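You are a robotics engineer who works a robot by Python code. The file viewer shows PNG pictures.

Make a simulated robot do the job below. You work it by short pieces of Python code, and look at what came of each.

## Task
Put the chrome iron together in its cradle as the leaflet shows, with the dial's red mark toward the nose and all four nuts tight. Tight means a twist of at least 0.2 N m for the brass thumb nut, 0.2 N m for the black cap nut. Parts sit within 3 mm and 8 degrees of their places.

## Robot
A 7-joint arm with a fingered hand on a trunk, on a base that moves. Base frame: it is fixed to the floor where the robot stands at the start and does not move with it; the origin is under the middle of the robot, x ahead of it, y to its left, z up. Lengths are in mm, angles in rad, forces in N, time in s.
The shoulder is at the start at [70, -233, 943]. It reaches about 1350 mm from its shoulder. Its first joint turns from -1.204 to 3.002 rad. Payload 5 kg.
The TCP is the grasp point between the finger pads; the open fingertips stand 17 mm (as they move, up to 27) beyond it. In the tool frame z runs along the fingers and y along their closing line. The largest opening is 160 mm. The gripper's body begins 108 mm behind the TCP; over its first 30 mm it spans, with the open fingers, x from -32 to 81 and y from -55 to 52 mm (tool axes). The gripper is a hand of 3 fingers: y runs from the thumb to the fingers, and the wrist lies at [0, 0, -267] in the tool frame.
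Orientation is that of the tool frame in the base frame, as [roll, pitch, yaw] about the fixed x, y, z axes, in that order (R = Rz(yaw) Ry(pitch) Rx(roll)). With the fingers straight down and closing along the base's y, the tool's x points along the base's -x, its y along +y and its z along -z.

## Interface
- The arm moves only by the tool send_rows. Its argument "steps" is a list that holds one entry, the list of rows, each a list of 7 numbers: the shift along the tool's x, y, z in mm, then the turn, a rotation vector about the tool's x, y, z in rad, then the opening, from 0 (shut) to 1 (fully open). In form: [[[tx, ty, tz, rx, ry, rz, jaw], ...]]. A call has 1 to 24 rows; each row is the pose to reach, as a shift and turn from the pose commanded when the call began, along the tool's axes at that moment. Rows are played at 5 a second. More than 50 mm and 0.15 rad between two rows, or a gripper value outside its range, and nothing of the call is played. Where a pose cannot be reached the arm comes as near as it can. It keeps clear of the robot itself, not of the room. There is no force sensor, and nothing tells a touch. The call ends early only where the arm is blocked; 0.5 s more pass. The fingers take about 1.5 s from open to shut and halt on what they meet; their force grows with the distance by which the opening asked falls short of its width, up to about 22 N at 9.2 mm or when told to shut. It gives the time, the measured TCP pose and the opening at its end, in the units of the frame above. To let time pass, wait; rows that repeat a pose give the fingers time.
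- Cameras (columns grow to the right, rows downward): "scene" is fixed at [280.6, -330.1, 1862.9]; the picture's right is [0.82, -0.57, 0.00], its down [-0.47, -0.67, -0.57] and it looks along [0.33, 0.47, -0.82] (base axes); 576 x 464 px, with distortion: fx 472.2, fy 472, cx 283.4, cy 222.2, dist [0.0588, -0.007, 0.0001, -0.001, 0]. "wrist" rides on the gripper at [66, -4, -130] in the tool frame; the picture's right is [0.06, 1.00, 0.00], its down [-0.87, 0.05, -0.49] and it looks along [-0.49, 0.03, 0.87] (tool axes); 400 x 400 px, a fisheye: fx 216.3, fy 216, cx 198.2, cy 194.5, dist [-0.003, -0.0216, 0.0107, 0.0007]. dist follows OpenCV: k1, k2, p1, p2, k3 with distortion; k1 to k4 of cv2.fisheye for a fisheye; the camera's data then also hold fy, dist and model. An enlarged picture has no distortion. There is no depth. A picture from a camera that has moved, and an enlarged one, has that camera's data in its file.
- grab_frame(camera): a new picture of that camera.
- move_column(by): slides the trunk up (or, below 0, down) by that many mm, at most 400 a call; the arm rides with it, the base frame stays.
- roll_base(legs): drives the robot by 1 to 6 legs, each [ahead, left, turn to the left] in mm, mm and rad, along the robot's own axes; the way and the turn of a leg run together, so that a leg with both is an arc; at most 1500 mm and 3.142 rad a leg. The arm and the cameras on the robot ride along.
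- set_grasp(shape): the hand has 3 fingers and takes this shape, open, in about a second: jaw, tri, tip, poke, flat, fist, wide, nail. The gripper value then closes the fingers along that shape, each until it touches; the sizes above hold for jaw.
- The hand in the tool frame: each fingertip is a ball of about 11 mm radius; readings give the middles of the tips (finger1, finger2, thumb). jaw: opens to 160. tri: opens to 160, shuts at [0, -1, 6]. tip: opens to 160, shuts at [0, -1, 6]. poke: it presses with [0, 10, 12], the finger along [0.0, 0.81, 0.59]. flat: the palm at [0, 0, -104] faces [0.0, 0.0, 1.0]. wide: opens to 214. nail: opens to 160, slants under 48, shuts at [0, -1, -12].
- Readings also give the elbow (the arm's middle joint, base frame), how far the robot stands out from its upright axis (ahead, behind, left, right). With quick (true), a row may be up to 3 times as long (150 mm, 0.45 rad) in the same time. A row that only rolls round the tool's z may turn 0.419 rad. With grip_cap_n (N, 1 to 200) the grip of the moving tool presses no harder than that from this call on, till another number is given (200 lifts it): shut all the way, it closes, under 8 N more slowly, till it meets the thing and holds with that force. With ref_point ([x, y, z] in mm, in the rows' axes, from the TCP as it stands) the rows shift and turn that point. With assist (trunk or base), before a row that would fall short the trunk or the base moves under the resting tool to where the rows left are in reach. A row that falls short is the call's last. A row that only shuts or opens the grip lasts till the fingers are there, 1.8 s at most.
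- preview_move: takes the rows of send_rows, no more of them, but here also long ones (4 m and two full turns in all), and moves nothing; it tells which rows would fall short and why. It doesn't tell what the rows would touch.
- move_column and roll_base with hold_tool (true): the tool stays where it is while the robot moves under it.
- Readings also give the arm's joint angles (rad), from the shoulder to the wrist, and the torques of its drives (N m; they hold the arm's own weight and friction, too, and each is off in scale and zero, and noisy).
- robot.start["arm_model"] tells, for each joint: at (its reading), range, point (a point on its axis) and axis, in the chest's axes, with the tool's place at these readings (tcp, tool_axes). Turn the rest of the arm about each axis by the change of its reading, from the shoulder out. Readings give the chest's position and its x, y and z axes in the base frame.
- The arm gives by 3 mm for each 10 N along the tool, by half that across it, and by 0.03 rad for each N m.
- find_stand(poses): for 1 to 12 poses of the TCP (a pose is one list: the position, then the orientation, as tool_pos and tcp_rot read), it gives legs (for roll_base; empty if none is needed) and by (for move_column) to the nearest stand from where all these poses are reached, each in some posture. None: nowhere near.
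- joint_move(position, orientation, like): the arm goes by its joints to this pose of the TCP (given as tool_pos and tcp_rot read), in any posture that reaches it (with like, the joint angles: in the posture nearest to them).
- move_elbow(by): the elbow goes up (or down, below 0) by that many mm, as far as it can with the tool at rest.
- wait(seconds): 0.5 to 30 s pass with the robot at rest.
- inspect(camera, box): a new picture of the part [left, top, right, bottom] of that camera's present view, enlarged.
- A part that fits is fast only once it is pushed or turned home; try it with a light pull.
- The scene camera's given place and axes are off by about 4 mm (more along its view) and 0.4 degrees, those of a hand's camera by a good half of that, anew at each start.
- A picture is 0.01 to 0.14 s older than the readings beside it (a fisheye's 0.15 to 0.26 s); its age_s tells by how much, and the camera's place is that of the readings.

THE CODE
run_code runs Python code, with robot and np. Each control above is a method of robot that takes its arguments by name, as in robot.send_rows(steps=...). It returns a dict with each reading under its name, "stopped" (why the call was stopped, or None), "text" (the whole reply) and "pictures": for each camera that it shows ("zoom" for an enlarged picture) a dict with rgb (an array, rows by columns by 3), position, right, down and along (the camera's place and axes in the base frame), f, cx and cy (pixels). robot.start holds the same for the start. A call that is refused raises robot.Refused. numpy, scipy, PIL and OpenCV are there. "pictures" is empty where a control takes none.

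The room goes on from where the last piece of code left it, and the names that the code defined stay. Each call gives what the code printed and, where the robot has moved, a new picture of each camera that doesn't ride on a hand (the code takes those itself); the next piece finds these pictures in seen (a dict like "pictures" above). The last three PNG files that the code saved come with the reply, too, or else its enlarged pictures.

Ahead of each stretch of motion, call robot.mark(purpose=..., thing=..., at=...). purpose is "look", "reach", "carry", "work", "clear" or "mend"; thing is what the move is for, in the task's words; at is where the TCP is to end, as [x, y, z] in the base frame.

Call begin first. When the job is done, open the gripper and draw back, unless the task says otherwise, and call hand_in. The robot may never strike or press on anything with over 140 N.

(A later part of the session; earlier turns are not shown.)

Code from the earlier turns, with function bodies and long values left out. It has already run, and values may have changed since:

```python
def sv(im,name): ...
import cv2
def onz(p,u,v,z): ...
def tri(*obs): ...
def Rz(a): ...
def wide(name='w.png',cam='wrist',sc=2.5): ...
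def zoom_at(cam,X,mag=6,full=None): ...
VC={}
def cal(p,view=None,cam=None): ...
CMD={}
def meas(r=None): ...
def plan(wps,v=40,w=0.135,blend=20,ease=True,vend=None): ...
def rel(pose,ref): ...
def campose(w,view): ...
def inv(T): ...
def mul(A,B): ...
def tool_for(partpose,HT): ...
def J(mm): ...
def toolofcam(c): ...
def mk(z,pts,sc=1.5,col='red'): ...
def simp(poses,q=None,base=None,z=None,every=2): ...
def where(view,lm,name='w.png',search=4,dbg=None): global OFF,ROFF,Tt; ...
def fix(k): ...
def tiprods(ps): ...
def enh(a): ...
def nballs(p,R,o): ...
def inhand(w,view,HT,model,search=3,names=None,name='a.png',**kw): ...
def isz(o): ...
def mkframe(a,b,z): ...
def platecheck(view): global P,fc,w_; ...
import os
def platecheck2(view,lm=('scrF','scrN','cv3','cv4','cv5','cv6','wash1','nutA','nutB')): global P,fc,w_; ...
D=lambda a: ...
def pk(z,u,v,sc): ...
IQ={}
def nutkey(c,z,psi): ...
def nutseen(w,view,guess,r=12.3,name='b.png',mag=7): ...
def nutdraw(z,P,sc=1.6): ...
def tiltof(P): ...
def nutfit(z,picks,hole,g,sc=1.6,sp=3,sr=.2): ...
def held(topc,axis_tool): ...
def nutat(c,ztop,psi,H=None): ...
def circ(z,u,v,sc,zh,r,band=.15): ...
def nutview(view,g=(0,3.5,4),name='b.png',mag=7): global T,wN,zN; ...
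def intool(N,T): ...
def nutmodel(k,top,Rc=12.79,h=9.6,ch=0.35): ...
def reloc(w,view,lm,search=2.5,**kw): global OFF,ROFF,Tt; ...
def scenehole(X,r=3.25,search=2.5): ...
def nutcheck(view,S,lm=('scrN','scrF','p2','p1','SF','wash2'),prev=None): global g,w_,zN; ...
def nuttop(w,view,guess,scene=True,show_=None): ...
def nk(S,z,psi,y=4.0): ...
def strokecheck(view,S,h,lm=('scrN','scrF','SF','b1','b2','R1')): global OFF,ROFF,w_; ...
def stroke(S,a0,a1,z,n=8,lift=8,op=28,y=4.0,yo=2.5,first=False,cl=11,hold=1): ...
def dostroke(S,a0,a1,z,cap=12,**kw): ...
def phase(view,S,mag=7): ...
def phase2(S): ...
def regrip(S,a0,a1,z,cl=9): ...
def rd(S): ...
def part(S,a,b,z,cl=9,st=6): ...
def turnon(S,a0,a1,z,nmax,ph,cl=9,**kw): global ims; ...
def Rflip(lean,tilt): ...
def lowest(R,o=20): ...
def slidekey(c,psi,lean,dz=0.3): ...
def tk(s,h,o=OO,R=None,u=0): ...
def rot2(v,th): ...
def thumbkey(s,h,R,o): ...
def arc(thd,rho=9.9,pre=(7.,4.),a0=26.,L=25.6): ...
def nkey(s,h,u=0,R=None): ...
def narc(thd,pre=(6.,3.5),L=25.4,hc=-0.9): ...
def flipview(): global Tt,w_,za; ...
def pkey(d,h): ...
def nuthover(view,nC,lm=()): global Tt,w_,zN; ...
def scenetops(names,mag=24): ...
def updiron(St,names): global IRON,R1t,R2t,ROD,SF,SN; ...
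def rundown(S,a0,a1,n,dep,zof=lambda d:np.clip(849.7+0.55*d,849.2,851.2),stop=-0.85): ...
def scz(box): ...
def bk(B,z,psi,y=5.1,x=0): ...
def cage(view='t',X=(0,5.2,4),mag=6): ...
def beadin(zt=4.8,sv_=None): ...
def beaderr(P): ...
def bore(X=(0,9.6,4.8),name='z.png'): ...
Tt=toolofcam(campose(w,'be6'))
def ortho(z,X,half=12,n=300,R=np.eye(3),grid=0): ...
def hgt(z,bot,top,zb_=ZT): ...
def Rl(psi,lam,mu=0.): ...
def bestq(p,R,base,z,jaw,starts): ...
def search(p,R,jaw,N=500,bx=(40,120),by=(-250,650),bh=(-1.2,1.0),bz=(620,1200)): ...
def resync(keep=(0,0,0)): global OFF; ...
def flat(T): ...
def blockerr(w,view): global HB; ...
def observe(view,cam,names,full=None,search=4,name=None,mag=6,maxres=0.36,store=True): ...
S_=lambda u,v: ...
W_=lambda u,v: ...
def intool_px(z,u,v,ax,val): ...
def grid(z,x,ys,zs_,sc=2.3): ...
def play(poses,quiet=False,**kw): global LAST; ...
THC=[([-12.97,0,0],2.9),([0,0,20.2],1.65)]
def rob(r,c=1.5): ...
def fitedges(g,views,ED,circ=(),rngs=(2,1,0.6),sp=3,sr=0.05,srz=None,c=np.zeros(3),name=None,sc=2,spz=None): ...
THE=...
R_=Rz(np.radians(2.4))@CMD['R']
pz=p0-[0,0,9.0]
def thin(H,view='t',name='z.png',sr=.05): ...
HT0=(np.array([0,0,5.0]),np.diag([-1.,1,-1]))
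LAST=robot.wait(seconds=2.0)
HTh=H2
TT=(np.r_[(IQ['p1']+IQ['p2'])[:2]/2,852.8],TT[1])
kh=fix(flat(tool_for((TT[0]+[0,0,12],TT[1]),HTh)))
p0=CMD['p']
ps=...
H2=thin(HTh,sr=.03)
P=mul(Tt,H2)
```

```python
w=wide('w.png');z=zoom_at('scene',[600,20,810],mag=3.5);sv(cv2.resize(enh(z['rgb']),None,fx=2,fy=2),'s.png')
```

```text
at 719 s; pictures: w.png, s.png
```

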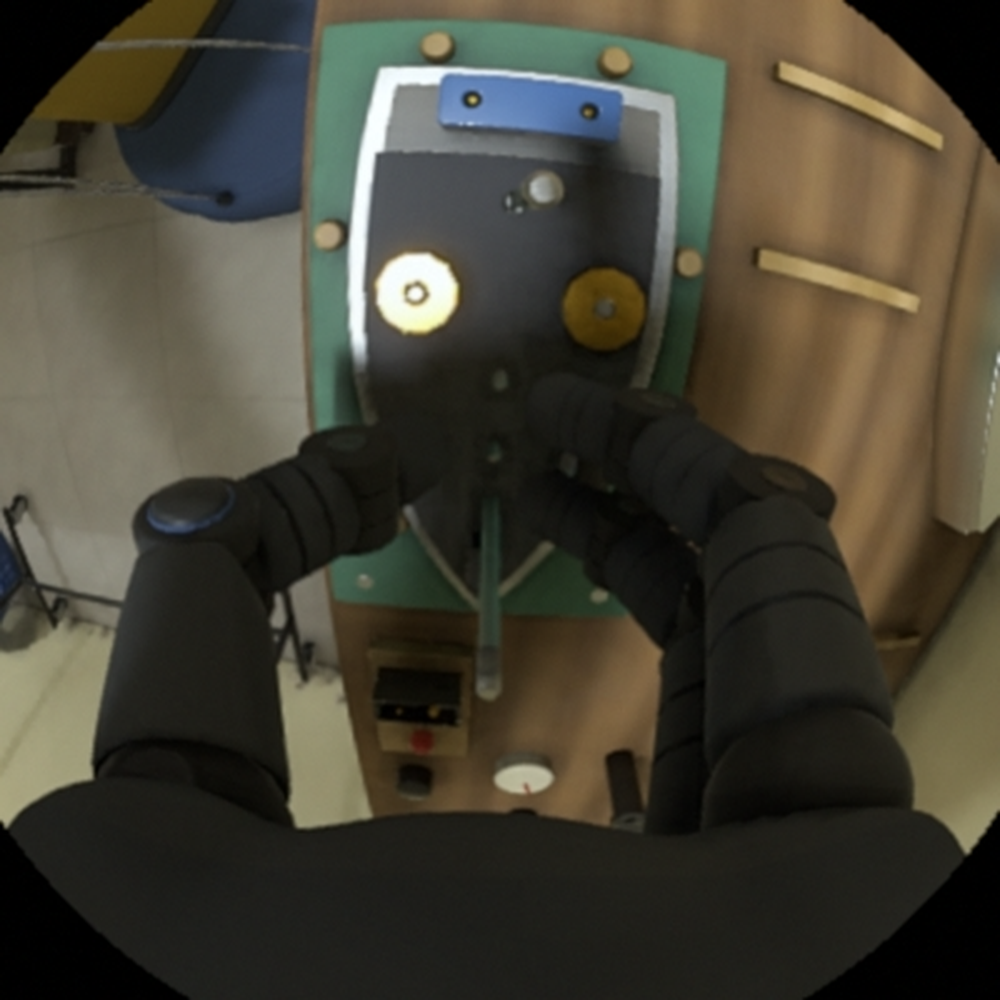

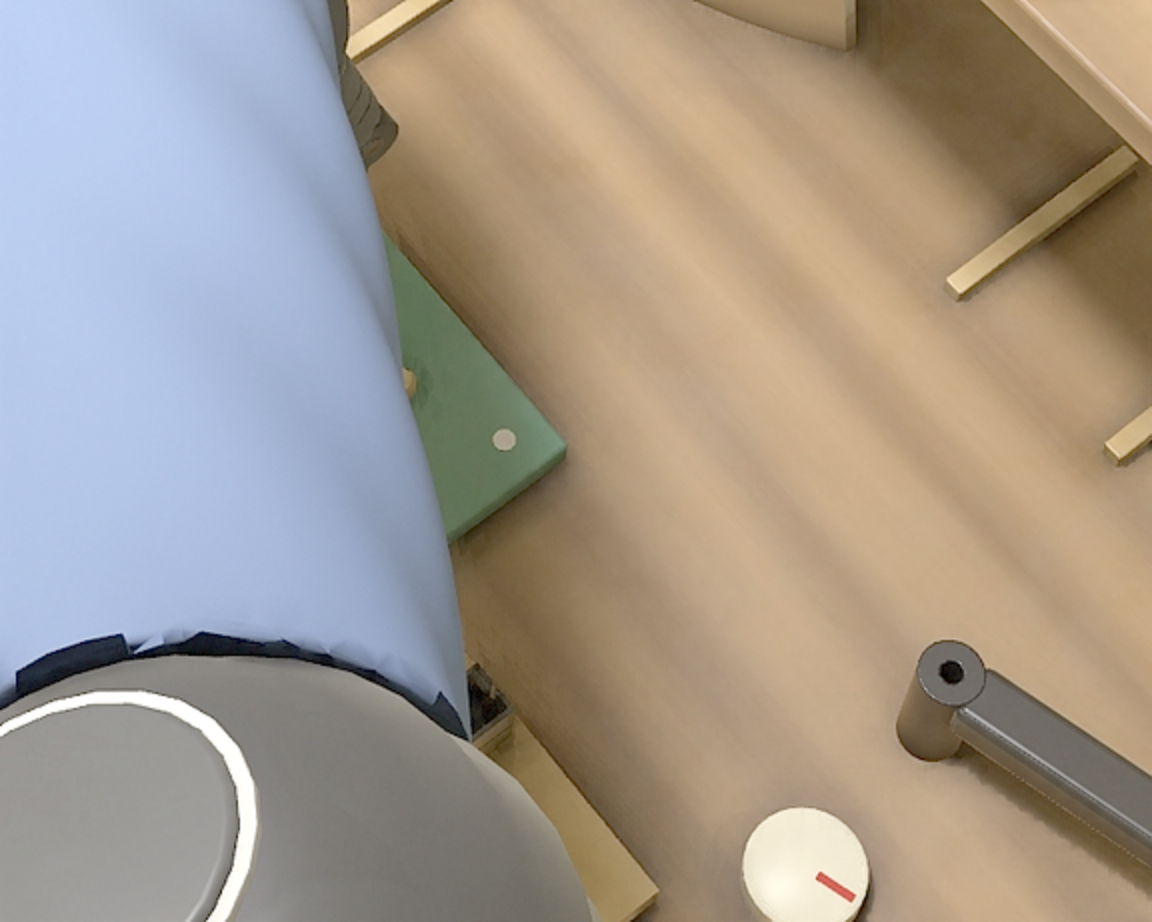

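```python
p0=CMD['p'].copy()
robot.mark(purpose="mend",thing="thermostat",at=[float(v) for v in p0+[0,0,100]])
ps=plan([(p0+[0,2,100],None,J(40))],v=36);play(ps+[ps[-1]]*2)
w=wide('w.png',sc=4);s_=wide('s.png','scene',sc=3)
```

```text
t 720.7 pos [529.5, 131.6, 969.7] rot [-3.141, -0.002, 1.626] open 39.4 stopped None
  q [ 2.22  0.49 -1.88  2.29 -1.2   0.43  2.81] elbow [284.0, -205.5, 1448.5] base [77.7, 437.4, -0.497] chest z 1148.8 shelf: 252.0 168.0 138.0
  err [-1.93 -2.93 -3.39] [0.11 0.04 0.08] {'shelf': 87, 'wall': 261, 'rods': 106, 'table': 209, 'back': 327, 'cover': 244}
at 721 s; pictures: scene, w.png, s.png
```

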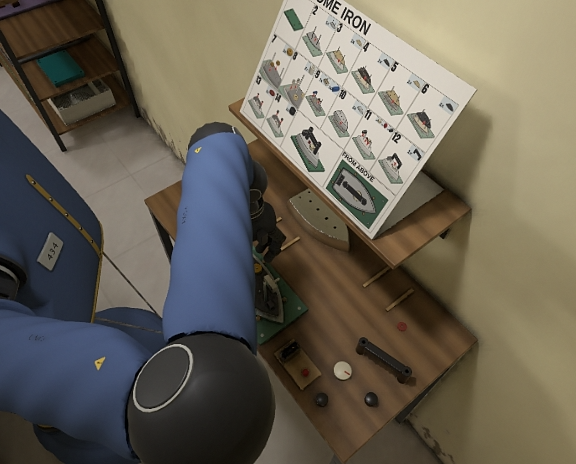

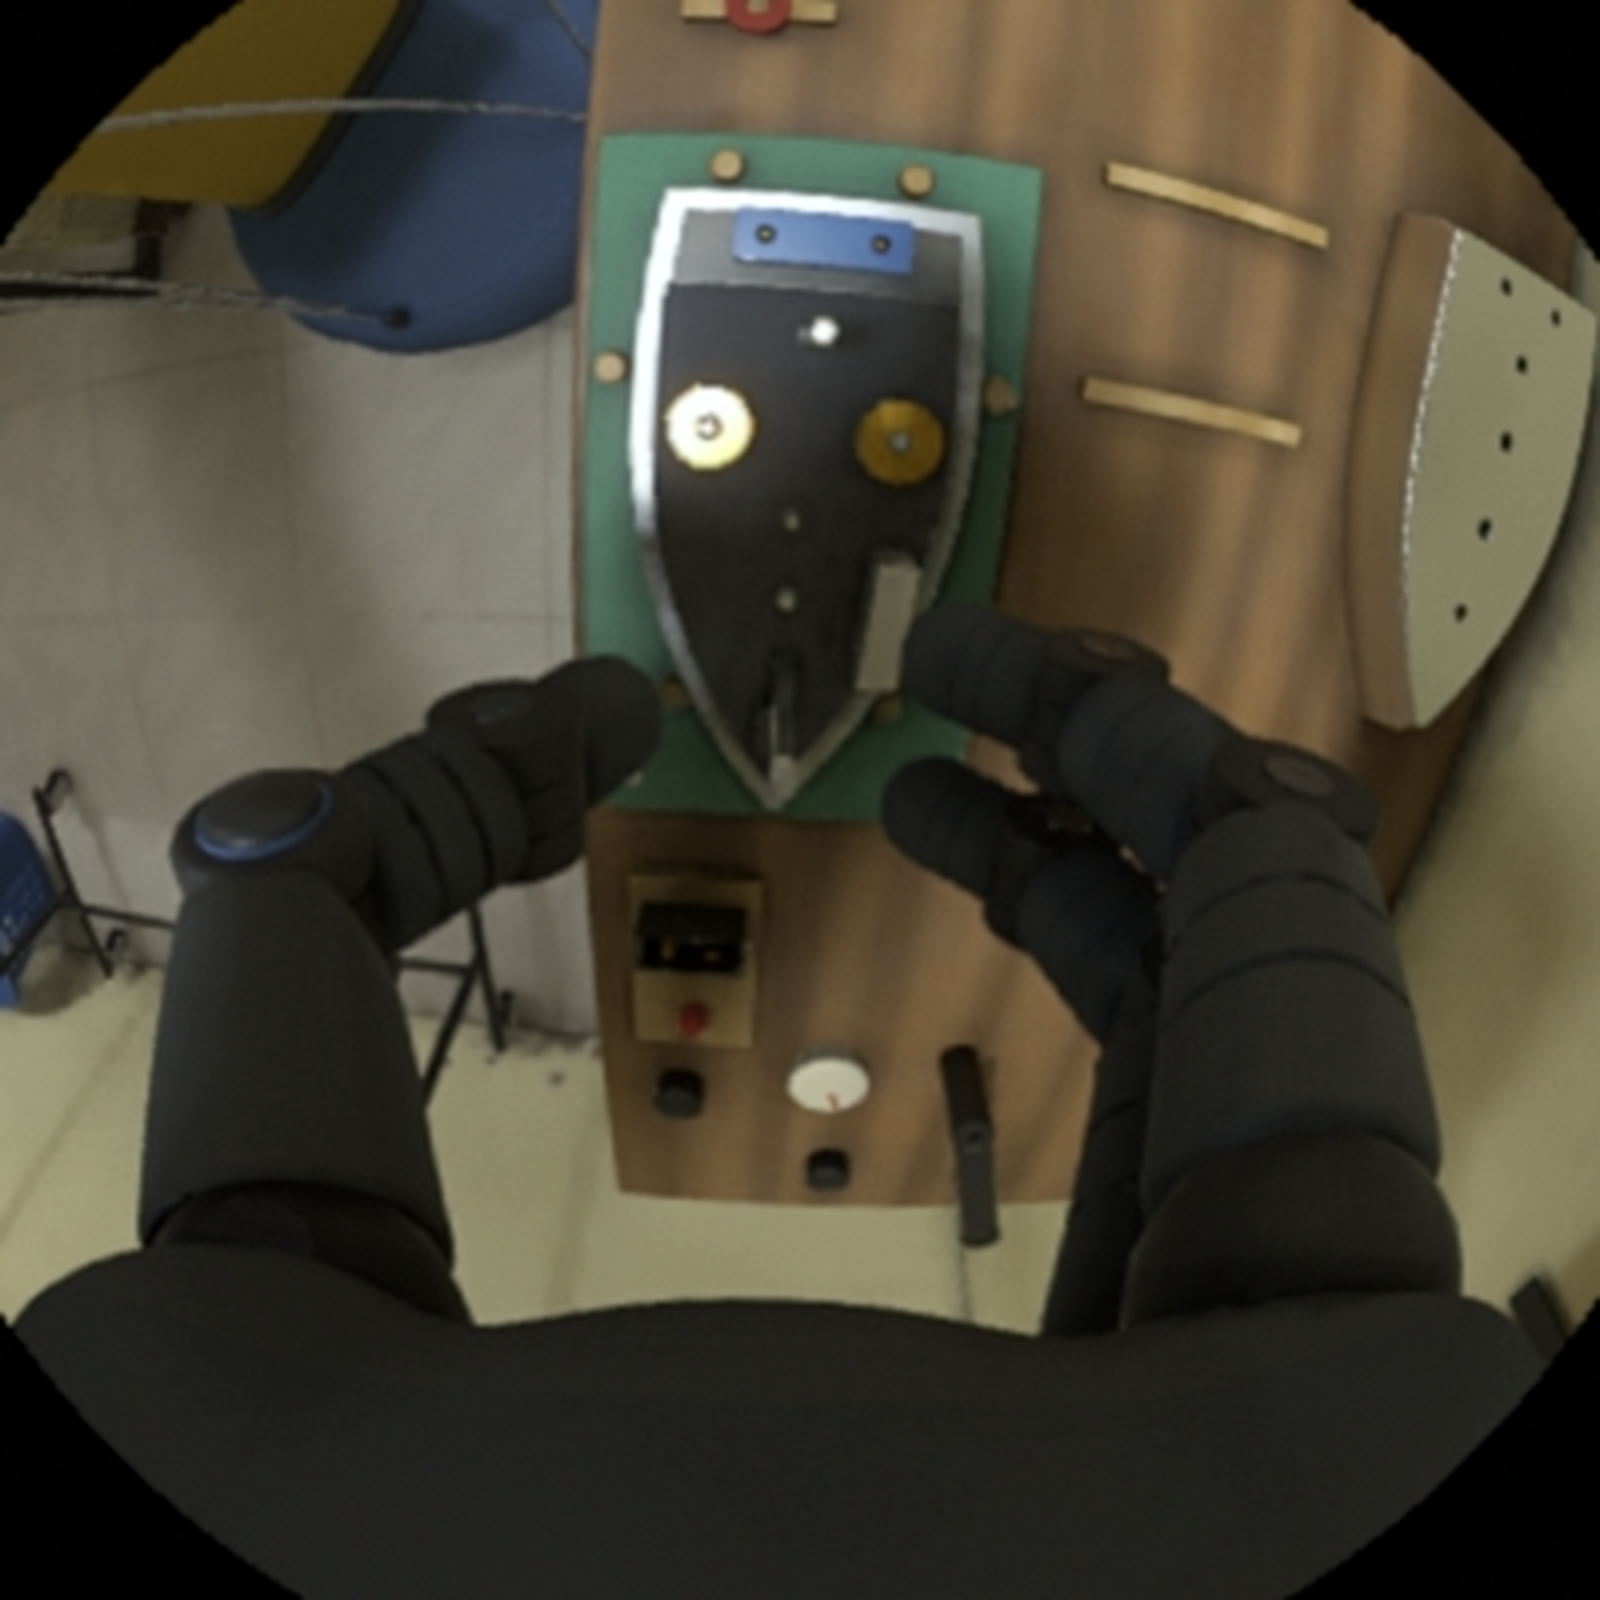

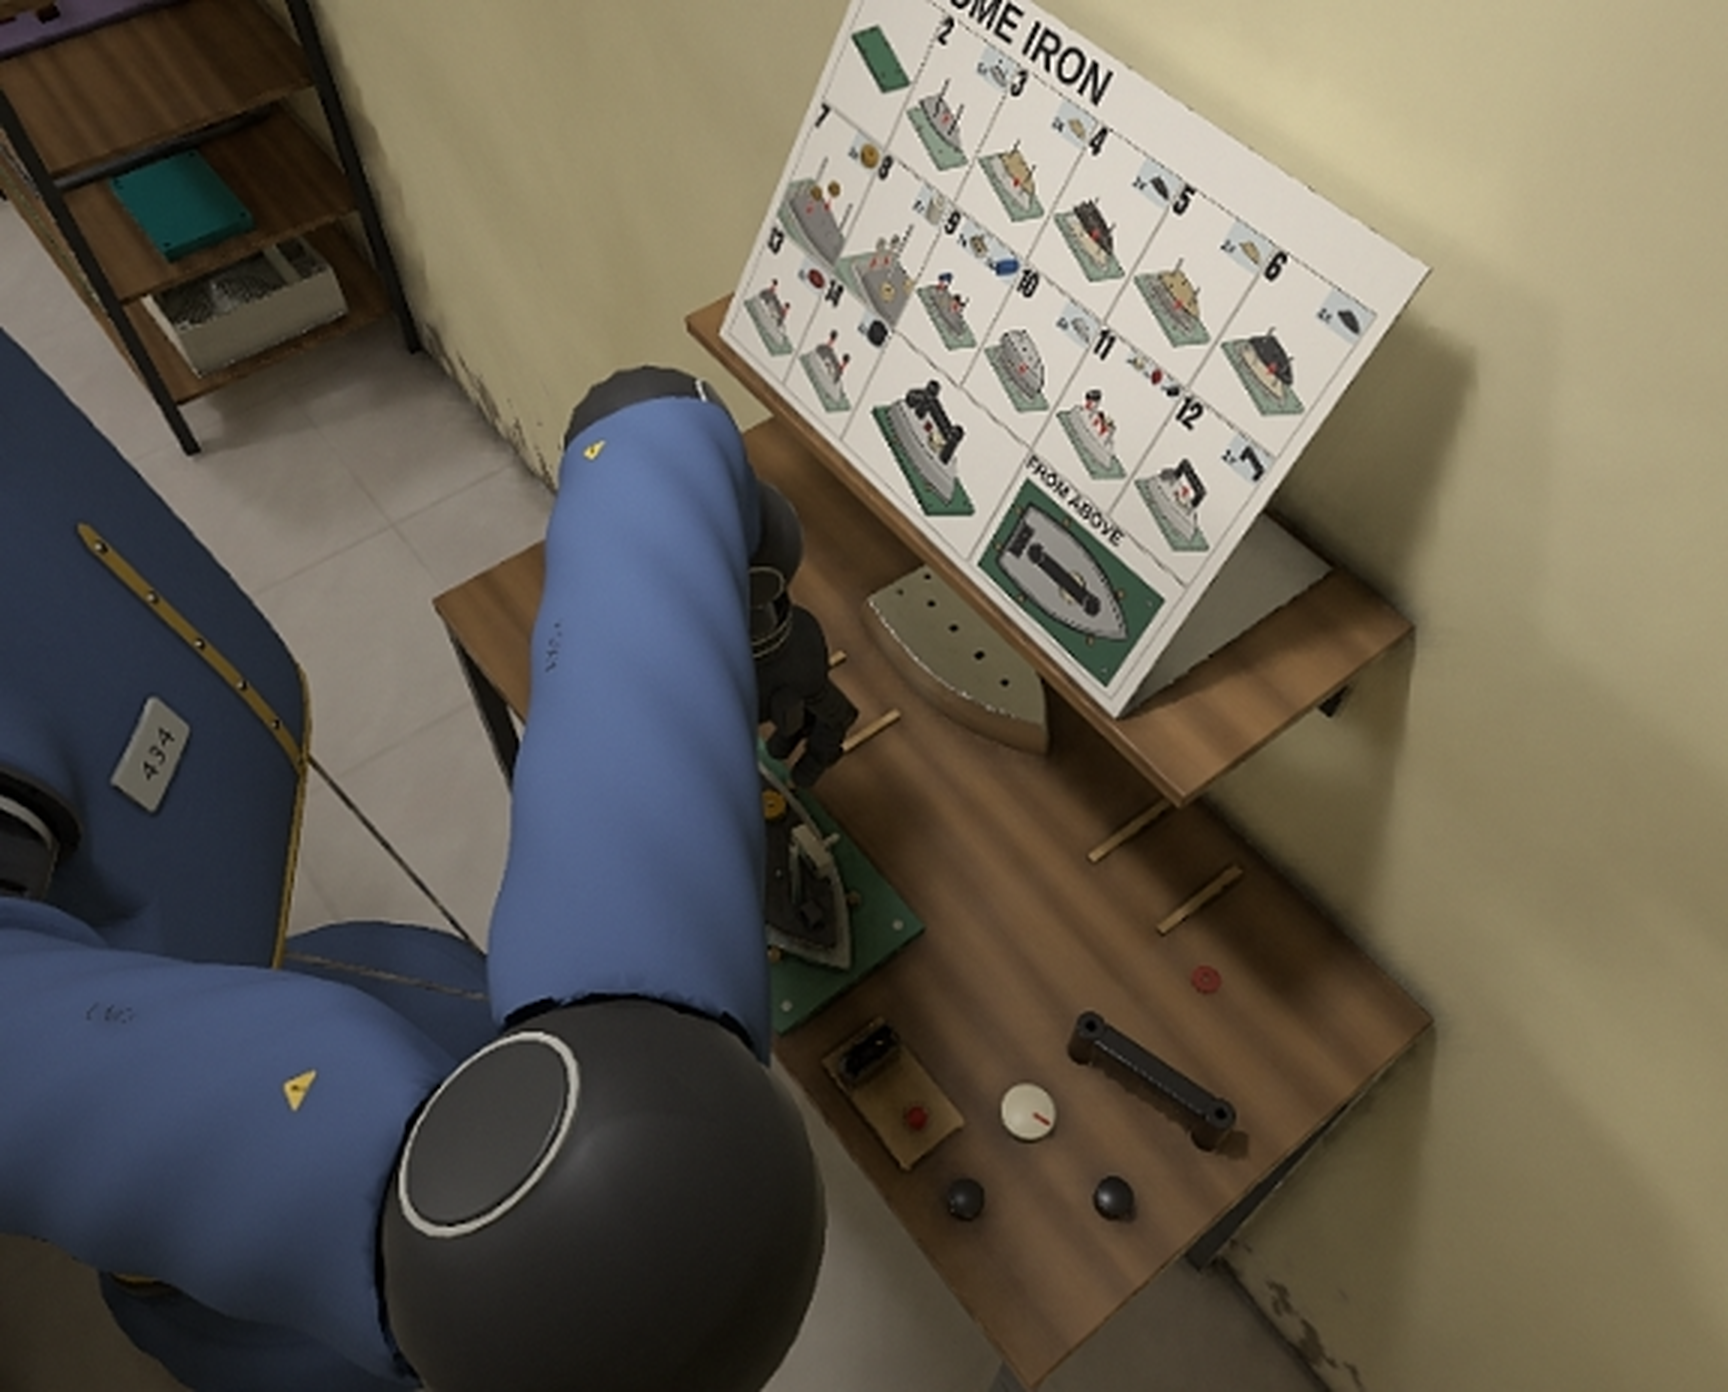

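```python
w=where('th5',['R1','R2','SN','SF','scrF','scrN','p1','p2','wash2'],search=3.5);os.remove('w.png')
X=np.array([562,108,845.]);zw=cal(zoom_at('wrist',X,mag=6,full=cal(w,'th5')),'th5');zs=cal(zoom_at('scene',X,mag=16))
sv(cv2.resize(enh(zw['rgb']),None,fx=2.5,fy=2.5,interpolation=cv2.INTER_CUBIC),'a.png');sv(cv2.resize(enh(zs['rgb']),None,fx=2.5,fy=2.5,interpolation=cv2.INTER_CUBIC),'b.png')
```

```text
loc th5 ['R1', 'SN', 'SF', 'scrN', 'p1', 'p2', 'wash2'] res [0.9 0.5 0.7 0.9 0.7 0.4 0.4] world corr [-0.99 -0.63 -1.4 ] [ 0.21  0.01 -0.  ] sd [0.3  0.23 0.21]
true-cmd [-4.1  -1.63 -4.64] [ 0.4  -0.02  0.09]
at 721 s; pictures: dbg.png, a.png, b.png
```

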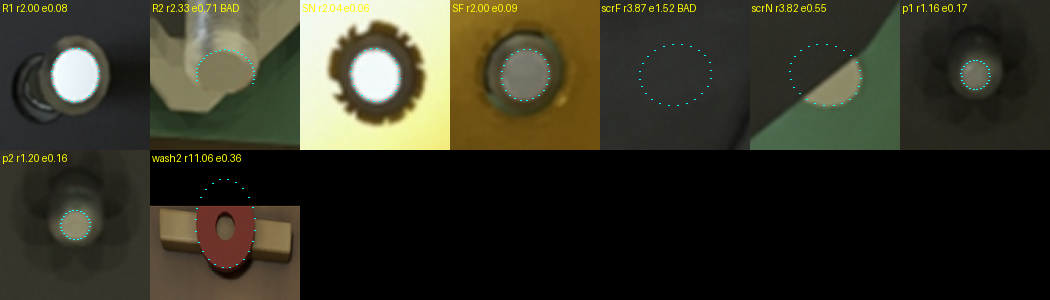

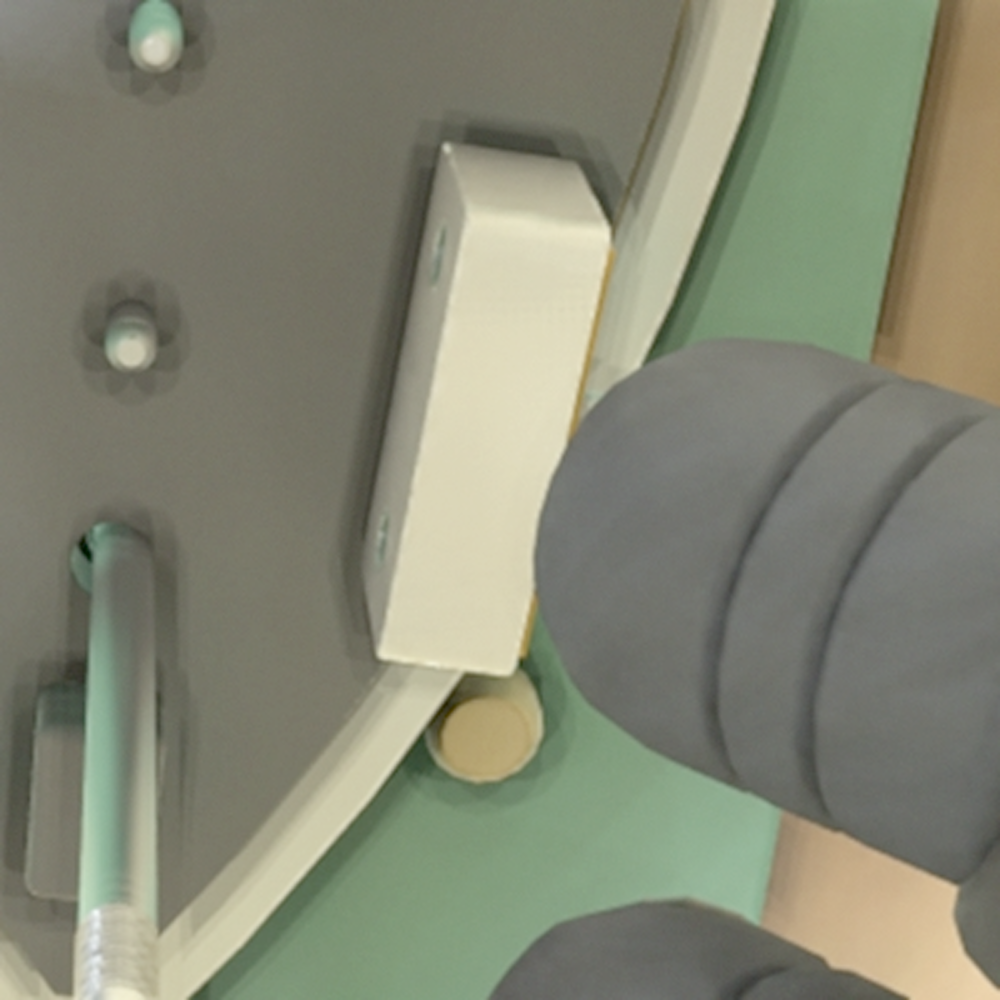

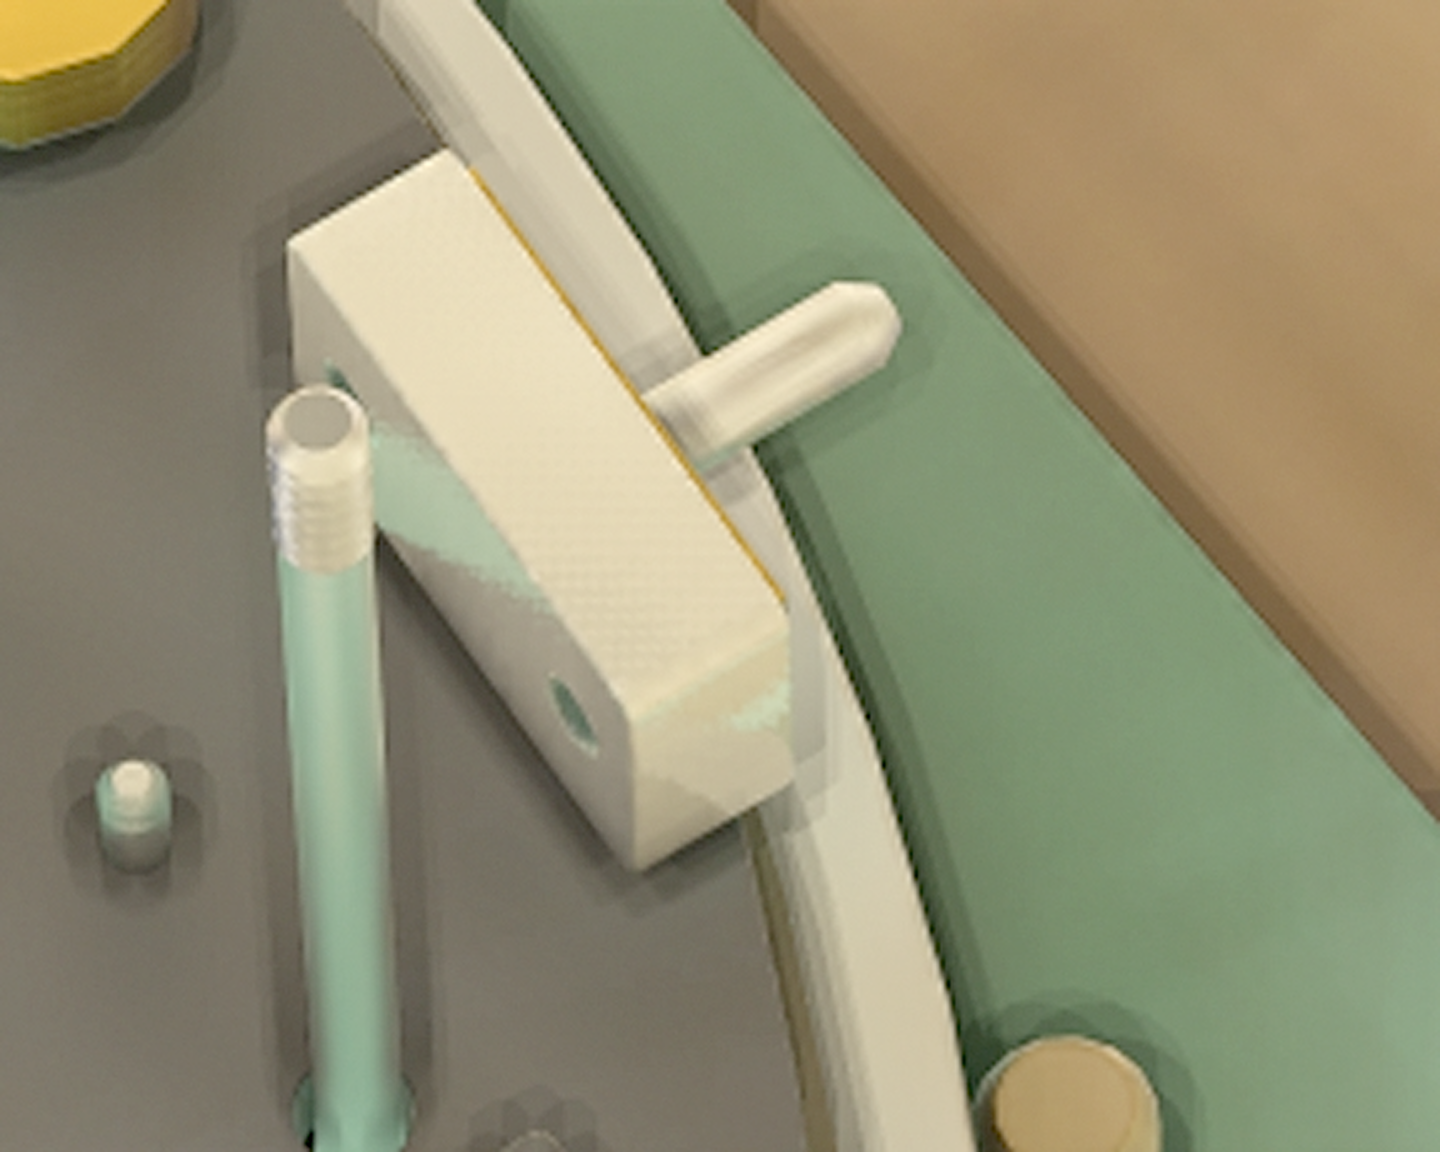

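```python
S_=lambda u,v:pk(zs,u,v,2.5);W_=lambda u,v:pk(zw,u,v,2.5)
hb,e=tri(S_(573,714),W_(382,542));print('hole b',hb,e)
ha,e=tri(S_(343,392),W_(438,255));print('hole a',ha,e)
for n,a,b in (('top base +y',(289,245),(466,222)),('top top +y',(450,151),(611,238)),('top base -y',(628,712),(377,658)),('top top -y',(786,625),(515,672))): print(n,tri(S_(*a),W_(*b)))
print('bottom',onz(*S_(637,872),833),onz(*S_(795,778),833),onz(*W_(444,143),833),onz(*W_(578,161),833))
print('shaft tip',onz(*S_(886,303),845))
print('R2',onz(*S_(318,422),921.35),IQ['R2'])
```

```text
hole b [554.43 104.41 844.18] [0.06, 0.06]
hole a [554.85 130.69 845.33] [0.03, 0.03]
top base +y (array([555.1 , 136.41, 855.74]), [0.13, 0.13])
top top +y (array([567.08, 136.43, 855.31]), [0.04, 0.04])
top base -y (array([554.3 ,  97.89, 855.15]), [0.07, 0.07])
top top -y (array([566.25,  97.71, 854.12]), [0.25, 0.25])
bottom [554.69  97.86 833.  ] [566.46  97.61 833.  ] [555.3  137.15 833.  ] [567.13 137.05 833.  ]
shaft tip [586.51 116.64 845.  ]
R2 [531.95  95.22 921.35] [532.06  95.43 921.35]
at 721 s; pictures: none, as the robot has not moved
```

```python
TS=np.array([560.7,117.3,844.8]);ps_=-271.1
OFF=np.array([-3.5,-1.6,-1.5]);ROFF=np.eye(3)
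k0=bk(TS,880,ps_,y=-2.0)
ps=plan([(k0[0]+[-4,2,60],k0[1],J(22)),k0+(J(22),22)],v=34);simp(ps,every=0);print(tiprods(ps))
play(ps+[ps[-1]]*3)
w=where('th6',['R1','SN','SF','p1','scrF'],search=3.5);print(Tt[0],Tt[1].T@(TS-Tt[0]),Tt[1].T@(IQ['R2']-Tt[0]))
z=cal(zoom_at('wrist',TS,mag=3.5,full=cal(w,'th6')),'th6');zz=dict(z);zz['rgb']=enh(z['rgb'])
sv(mk(zz,[[555.1,137,856.5],[567.1,136.8,856.5],[554.3,97.8,856.5],[566.3,97.6,856.5],[586.7,116.8,845]],2.2),'z.png')
```

```text
worst {'shelf': 53, 'wall': 230, 'rods': 17, 'table': 119, 'back': 330, 'cover': 165, 'm': 17}
11
t 722.6 pos [564.4, 117.0, 879.1] rot [3.14, -0.004, 1.553] open 23.7 stopped None
  q [ 2.08  0.46 -1.98  2.22 -1.17  0.27  2.82] elbow [330.0, -212.4, 1392.4] base [77.7, 437.4, -0.497] chest z 1148.7 shelf: 158.0 104.0 104.0
  err [-1.8  -1.86 -2.4 ] [ 0.23 -0.1   0.08] {'shelf': 57, 'wall': 226, 'rods': 22, 'table': 118, 'back': 341, 'cover': 163}
loc th6 ['R1', 'SN', 'SF', 'scrF'] res [0.3 0.1 0.4 0.2] world corr [ 0.08 -0.36 -0.41] [ 0.39 -0.05 -0.17] sd [0.26 0.33 0.16]
true-cmd [-2.86 -1.25 -3.08] [ 0.5  -0.04 -0.12]
[563.33 117.61 878.42] [-0.66 -2.65 33.62] [-22.46 -30.77 -43.15]
at 723 s; pictures: scene, w.png, dbg.png, z.png
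```

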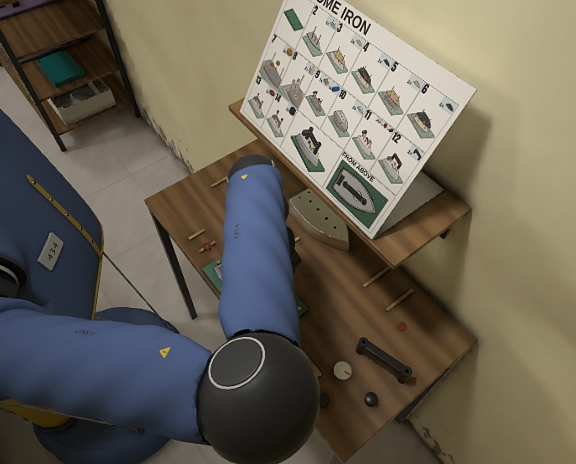

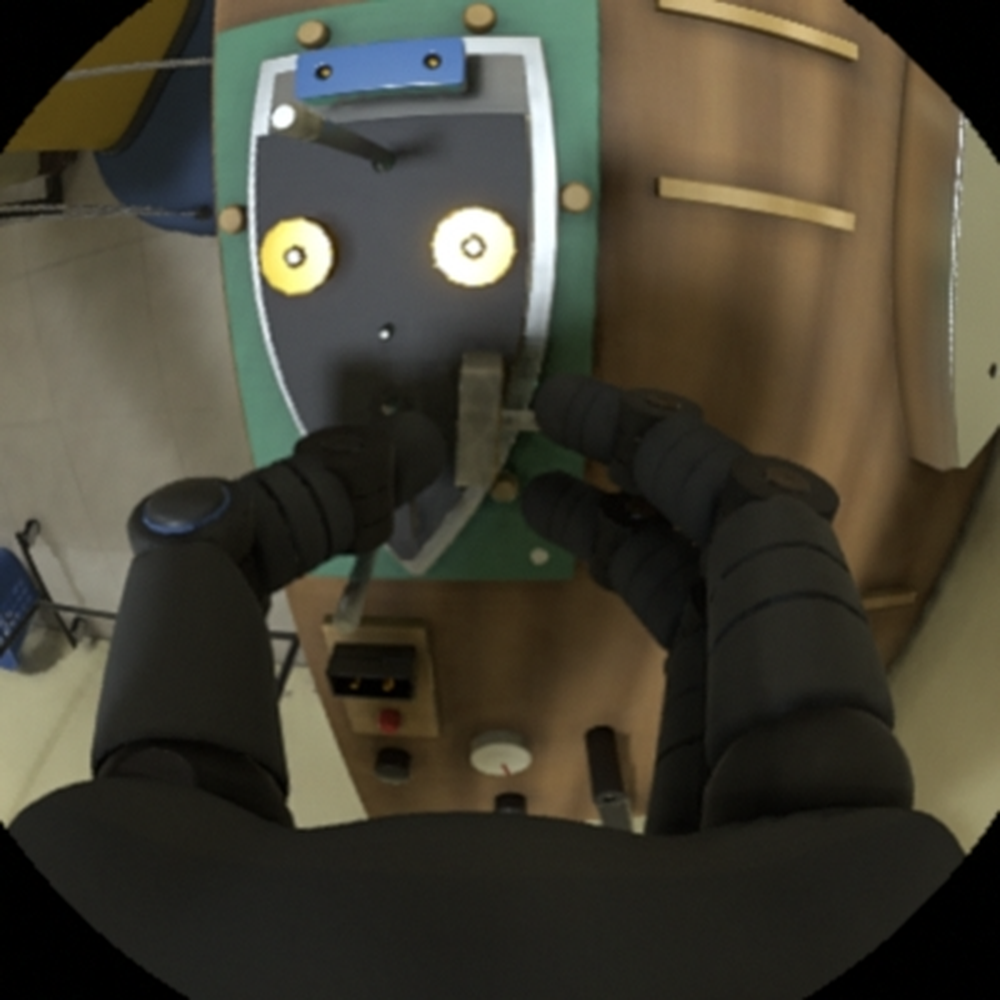

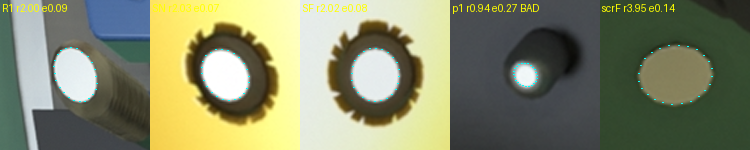

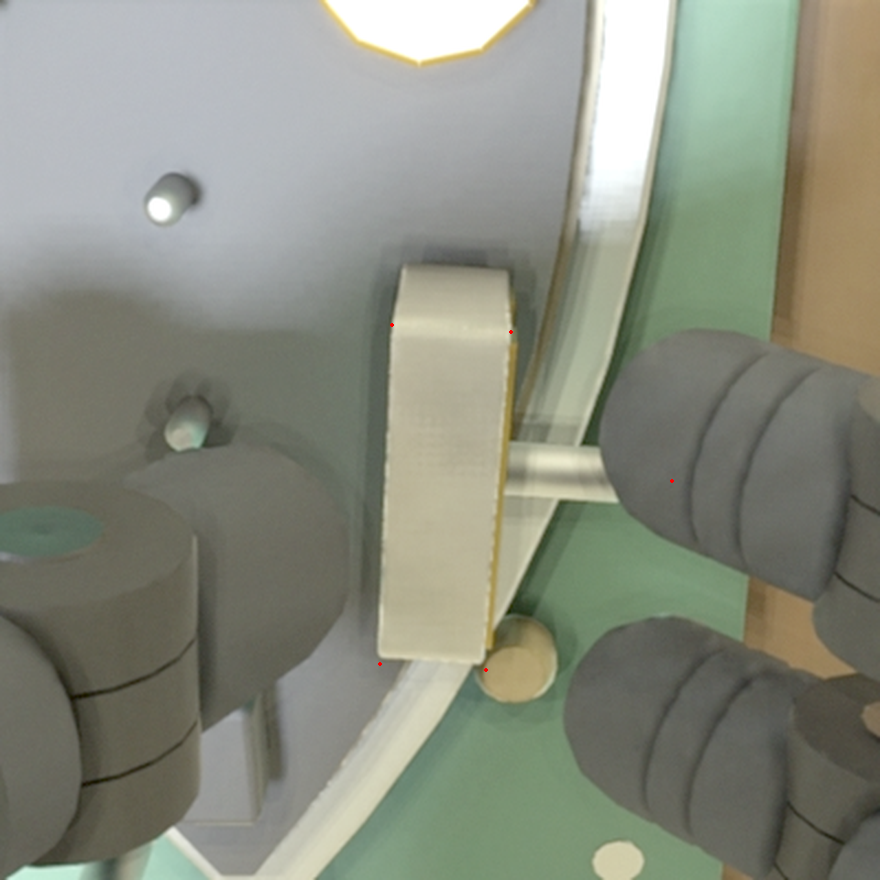

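```python
R_=CMD['R'];p0=CMD['p']+R_@[-0.4,-1.4,0];pz=p0-[0,0,22.3]
play(plan([(p0-[0,0,8],R_,J(21)),(pz,R_,J(20),8)],v=9)+[(pz,R_,J(20))]*2,quiet=True)
w=where('th7',['R1','SN','SF','scrF'],search=2.5);e=Tt[1].T@(TS-Tt[0]);print(Tt[0],e)
if abs(e[0])<1.3 and abs(e[1])<3:
    pc=pz+R_@[e[0]*.7,e[1]*.7,0]
    play([(pc,R_,J(15)),(pc,R_,J(10)),(pc,R_,J(6)),(pc,R_,J(6))],quiet=True);print(meas()[0],LAST['opening'],LAST['fingertips'])
    play([(pc+[0,0,d],R_,J(6)) for d in (3,8,12,12)],quiet=True)
w,T,z,X=cage(X=(0,0,5),mag=3.5);sv(cv2.resize(enh(z['rgb']),None,fx=2.2,fy=2.2),'z.png');print(LAST['opening'],LAST['fingertips'])
```

```text
loc th7 ['R1', 'SN', 'SF', 'scrF'] res [0.4 0.1 0.4 0.3] world corr [-1.5  -0.27 -0.96] [ 0.25 -0.13 -0.08] sd [0.23 0.24 0.12]
true-cmd [-2.07  0.19 -2.72] [ 0.5  -0.11 -0.11]
[562.72 118.68 856.48] [-1.52 -2.02 11.66]
22.0 [[14.8, 20.9, 6.3], [-15.4, 20.4, 6.0], [0.3, -21.9, 5.2]]
at 724 s; pictures: scene, dbg.png, z.png
```

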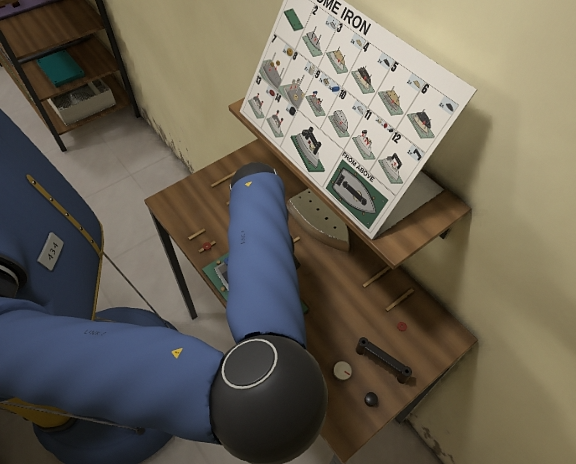

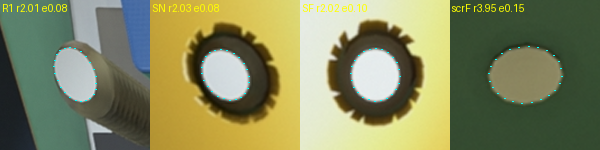

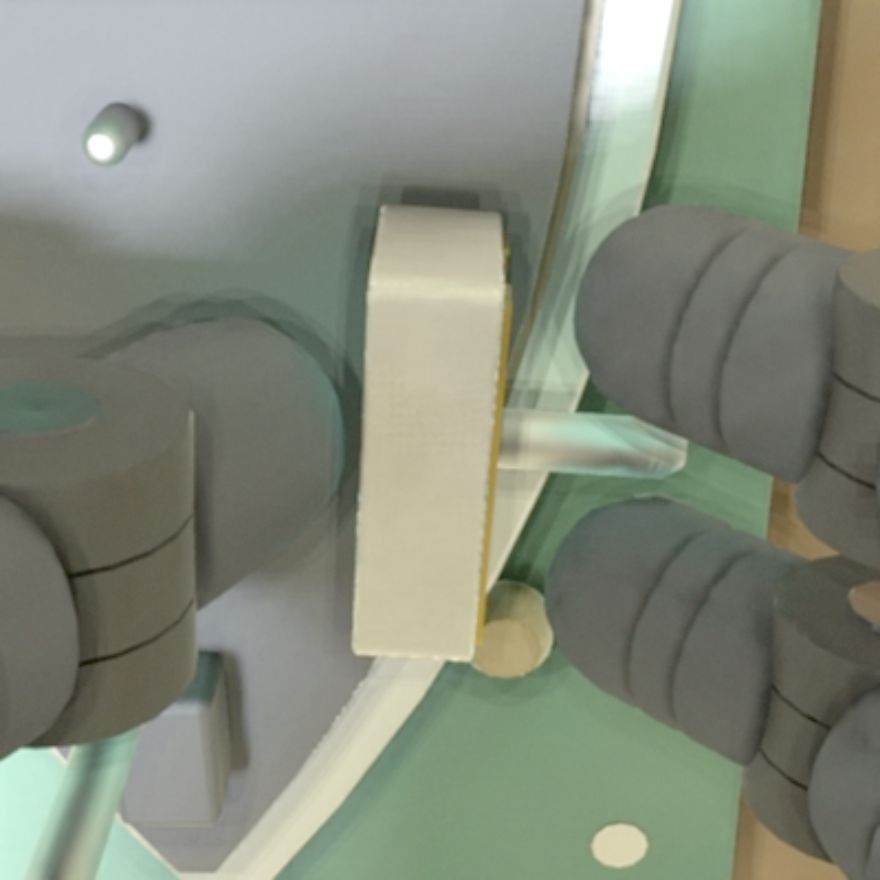

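```python
pc=pz+R_@[-1.4,-1.9,0.8]
play([(pc,R_,J(19)),(pc,R_,J(15)),(pc,R_,J(10)),(pc,R_,J(6)),(pc,R_,J(6))],quiet=True);print(meas()[0],LAST['opening'],LAST['fingertips'])
play([(pc+[0,0,d],R_,J(6)) for d in (3,8,13,13,13)],quiet=True)
w,T,z,X=cage(X=(0,0,5),mag=3.5);sv(cv2.resize(enh(z['rgb']),None,fx=2.2,fy=2.2),'z.png');print(LAST['opening'],LAST['fingertips'])
```

```text
[562.6 116.6 857.4] 12.4 [[15.2, 15.4, 5.3], [-14.5, 14.9, 5.3], [-0.4, -15.2, 3.5]]
12.4 [[15.4, 14.1, 5.2], [-15.7, 14.2, 4.3], [-0.4, -15.2, 3.5]]
at 727 s; pictures: scene, z.png
```

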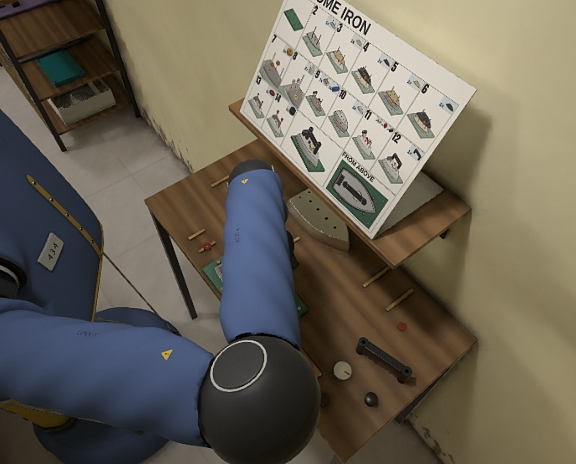

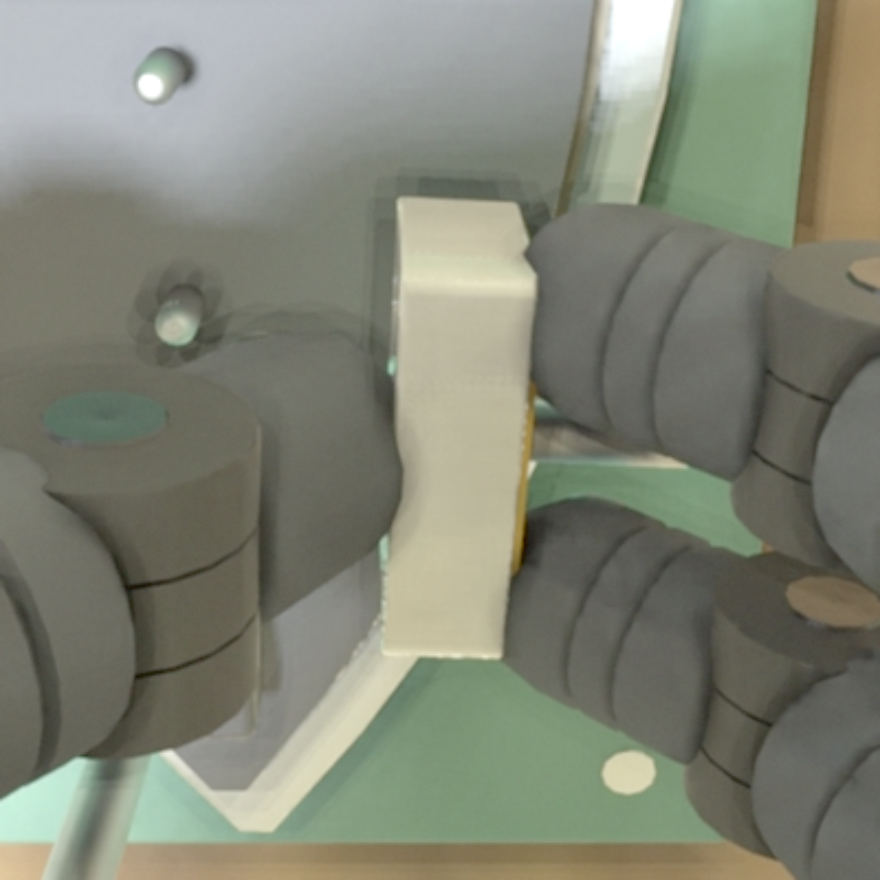

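```python
TD=np.array([592,-29,0.]);pd_=-200
OFF=np.array([-1.5,0,-1.5]);ROFF=np.eye(3)
k0=bk(TD,832,pd_,y=0);p0=CMD['p']
robot.mark(purpose="mend",thing="thermostat",at=[float(v) for v in k0[0]-[0,0,8]])
ps=plan([(p0+[3,4,40],None,None,24),(p0+[6,4,86],None,None,30),(np.r_[580,45,948],D(-240),None),(k0[0]+[0,0,50],k0[1],None),k0+(None,22)],v=38)
print(len(ps),tiprods(ps));simp(ps,every=0)
play(ps+[ps[-1]]*3)
w=where('th8',['scrF','scrN'],search=3.5);print(Tt[0])
w,T,z,X=cage(X=(0,0,5),mag=3.5);sv(cv2.resize(enh(z['rgb']),None,fx=2.2,fy=2.2),'z.png');print(LAST['opening'],LAST['fingertips'])
```

```text
16 14
worst {'shelf': 33, 'wall': 224, 'rods': 16, 'table': 71, 'back': 319, 'cover': 173, 'm': 17}
t 731.0 pos [591.7, -30.3, 832.1] rot [3.14, 0.002, 2.794] open 12.4 stopped None
  q [ 2.09  0.59 -2.19  2.06 -1.1   0.23  1.25] elbow [272.6, -258.7, 1369.5] base [77.7, 437.4, -0.497] chest z 1149.8 shelf: 113.0 88.0 88.0
  err [-1.8 -1.3 -1.4] [ 0.05 -0.14  0.08] {'shelf': 41, 'wall': 234, 'rods': 70, 'table': 72, 'back': 321, 'cover': 175}
loc th8 ['scrF', 'scrN'] res [0. 0.] world corr [-2.07  0.47 -1.82] [-0.    0.02  0.15] sd [0.74 0.76 0.47]
true-cmd [-3.23 -1.71 -2.56] [ 0.07 -0.07  0.16]
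[590.27 -30.71 830.94]
12.4 [[15.4, 14.1, 5.2], [-15.7, 14.2, 4.3], [-0.4, -15.2, 3.5]]
at 731 s; pictures: scene, dbg.png, z.png
```

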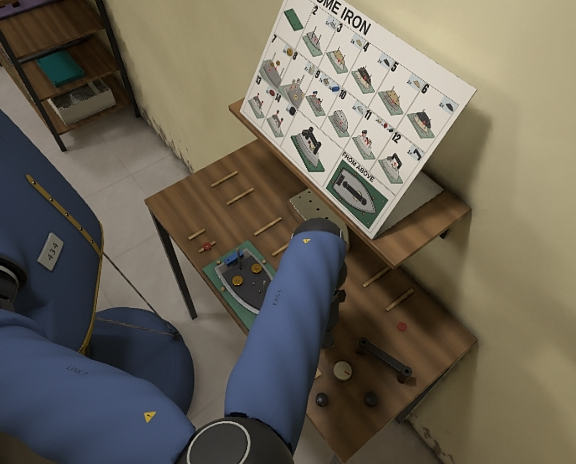

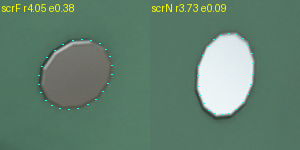

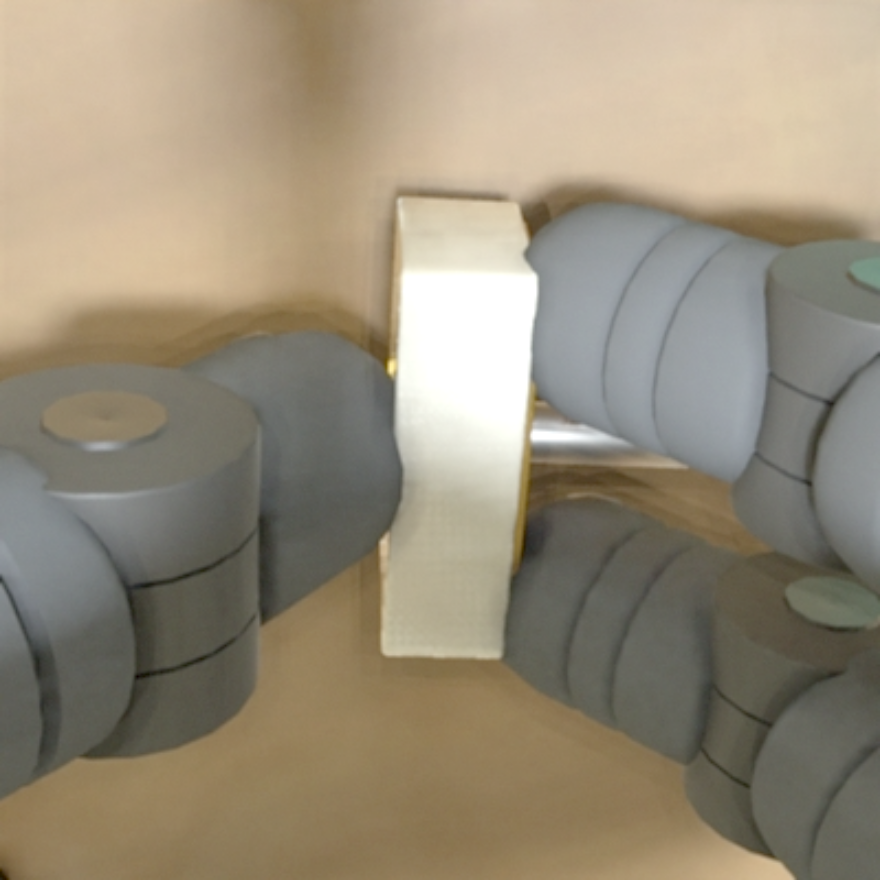

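```python
R_=CMD['R'];p0=CMD['p'].copy();yt=R_[:,1]
K=lambda s,dz,o:(p0+yt*s+[0,0,dz],R_,J(o))
play([K(0,-3,6),K(0,-6,6),K(0,-7.6,6),K(0,-7.6,6),K(0,-7.6,14),K(-4,-7,26),K(-11,-5,40),K(-14,-4,44),K(-17,-3.5,44),K(-21,-2.5,44),K(-25,-1.5,44),K(-29,-1,44),K(-31,0,44),K(-31,0,44),K(-31,0,44)],quiet=True)
w,T,z,X=cage(X=(0,5,10),mag=3);sv(cv2.resize(enh(z['rgb']),None,fx=2.2,fy=2.2),'z.png');print(meas()[0],LAST['opening'],LAST['fingertips'])
```

```text
[582.4 -59.8 831.6] 43.9 [[15.0, 32.2, 6.0], [-14.9, 32.1, 5.3], [-0.1, -33.3, 5.1]]
at 734 s; pictures: scene, z.png
```

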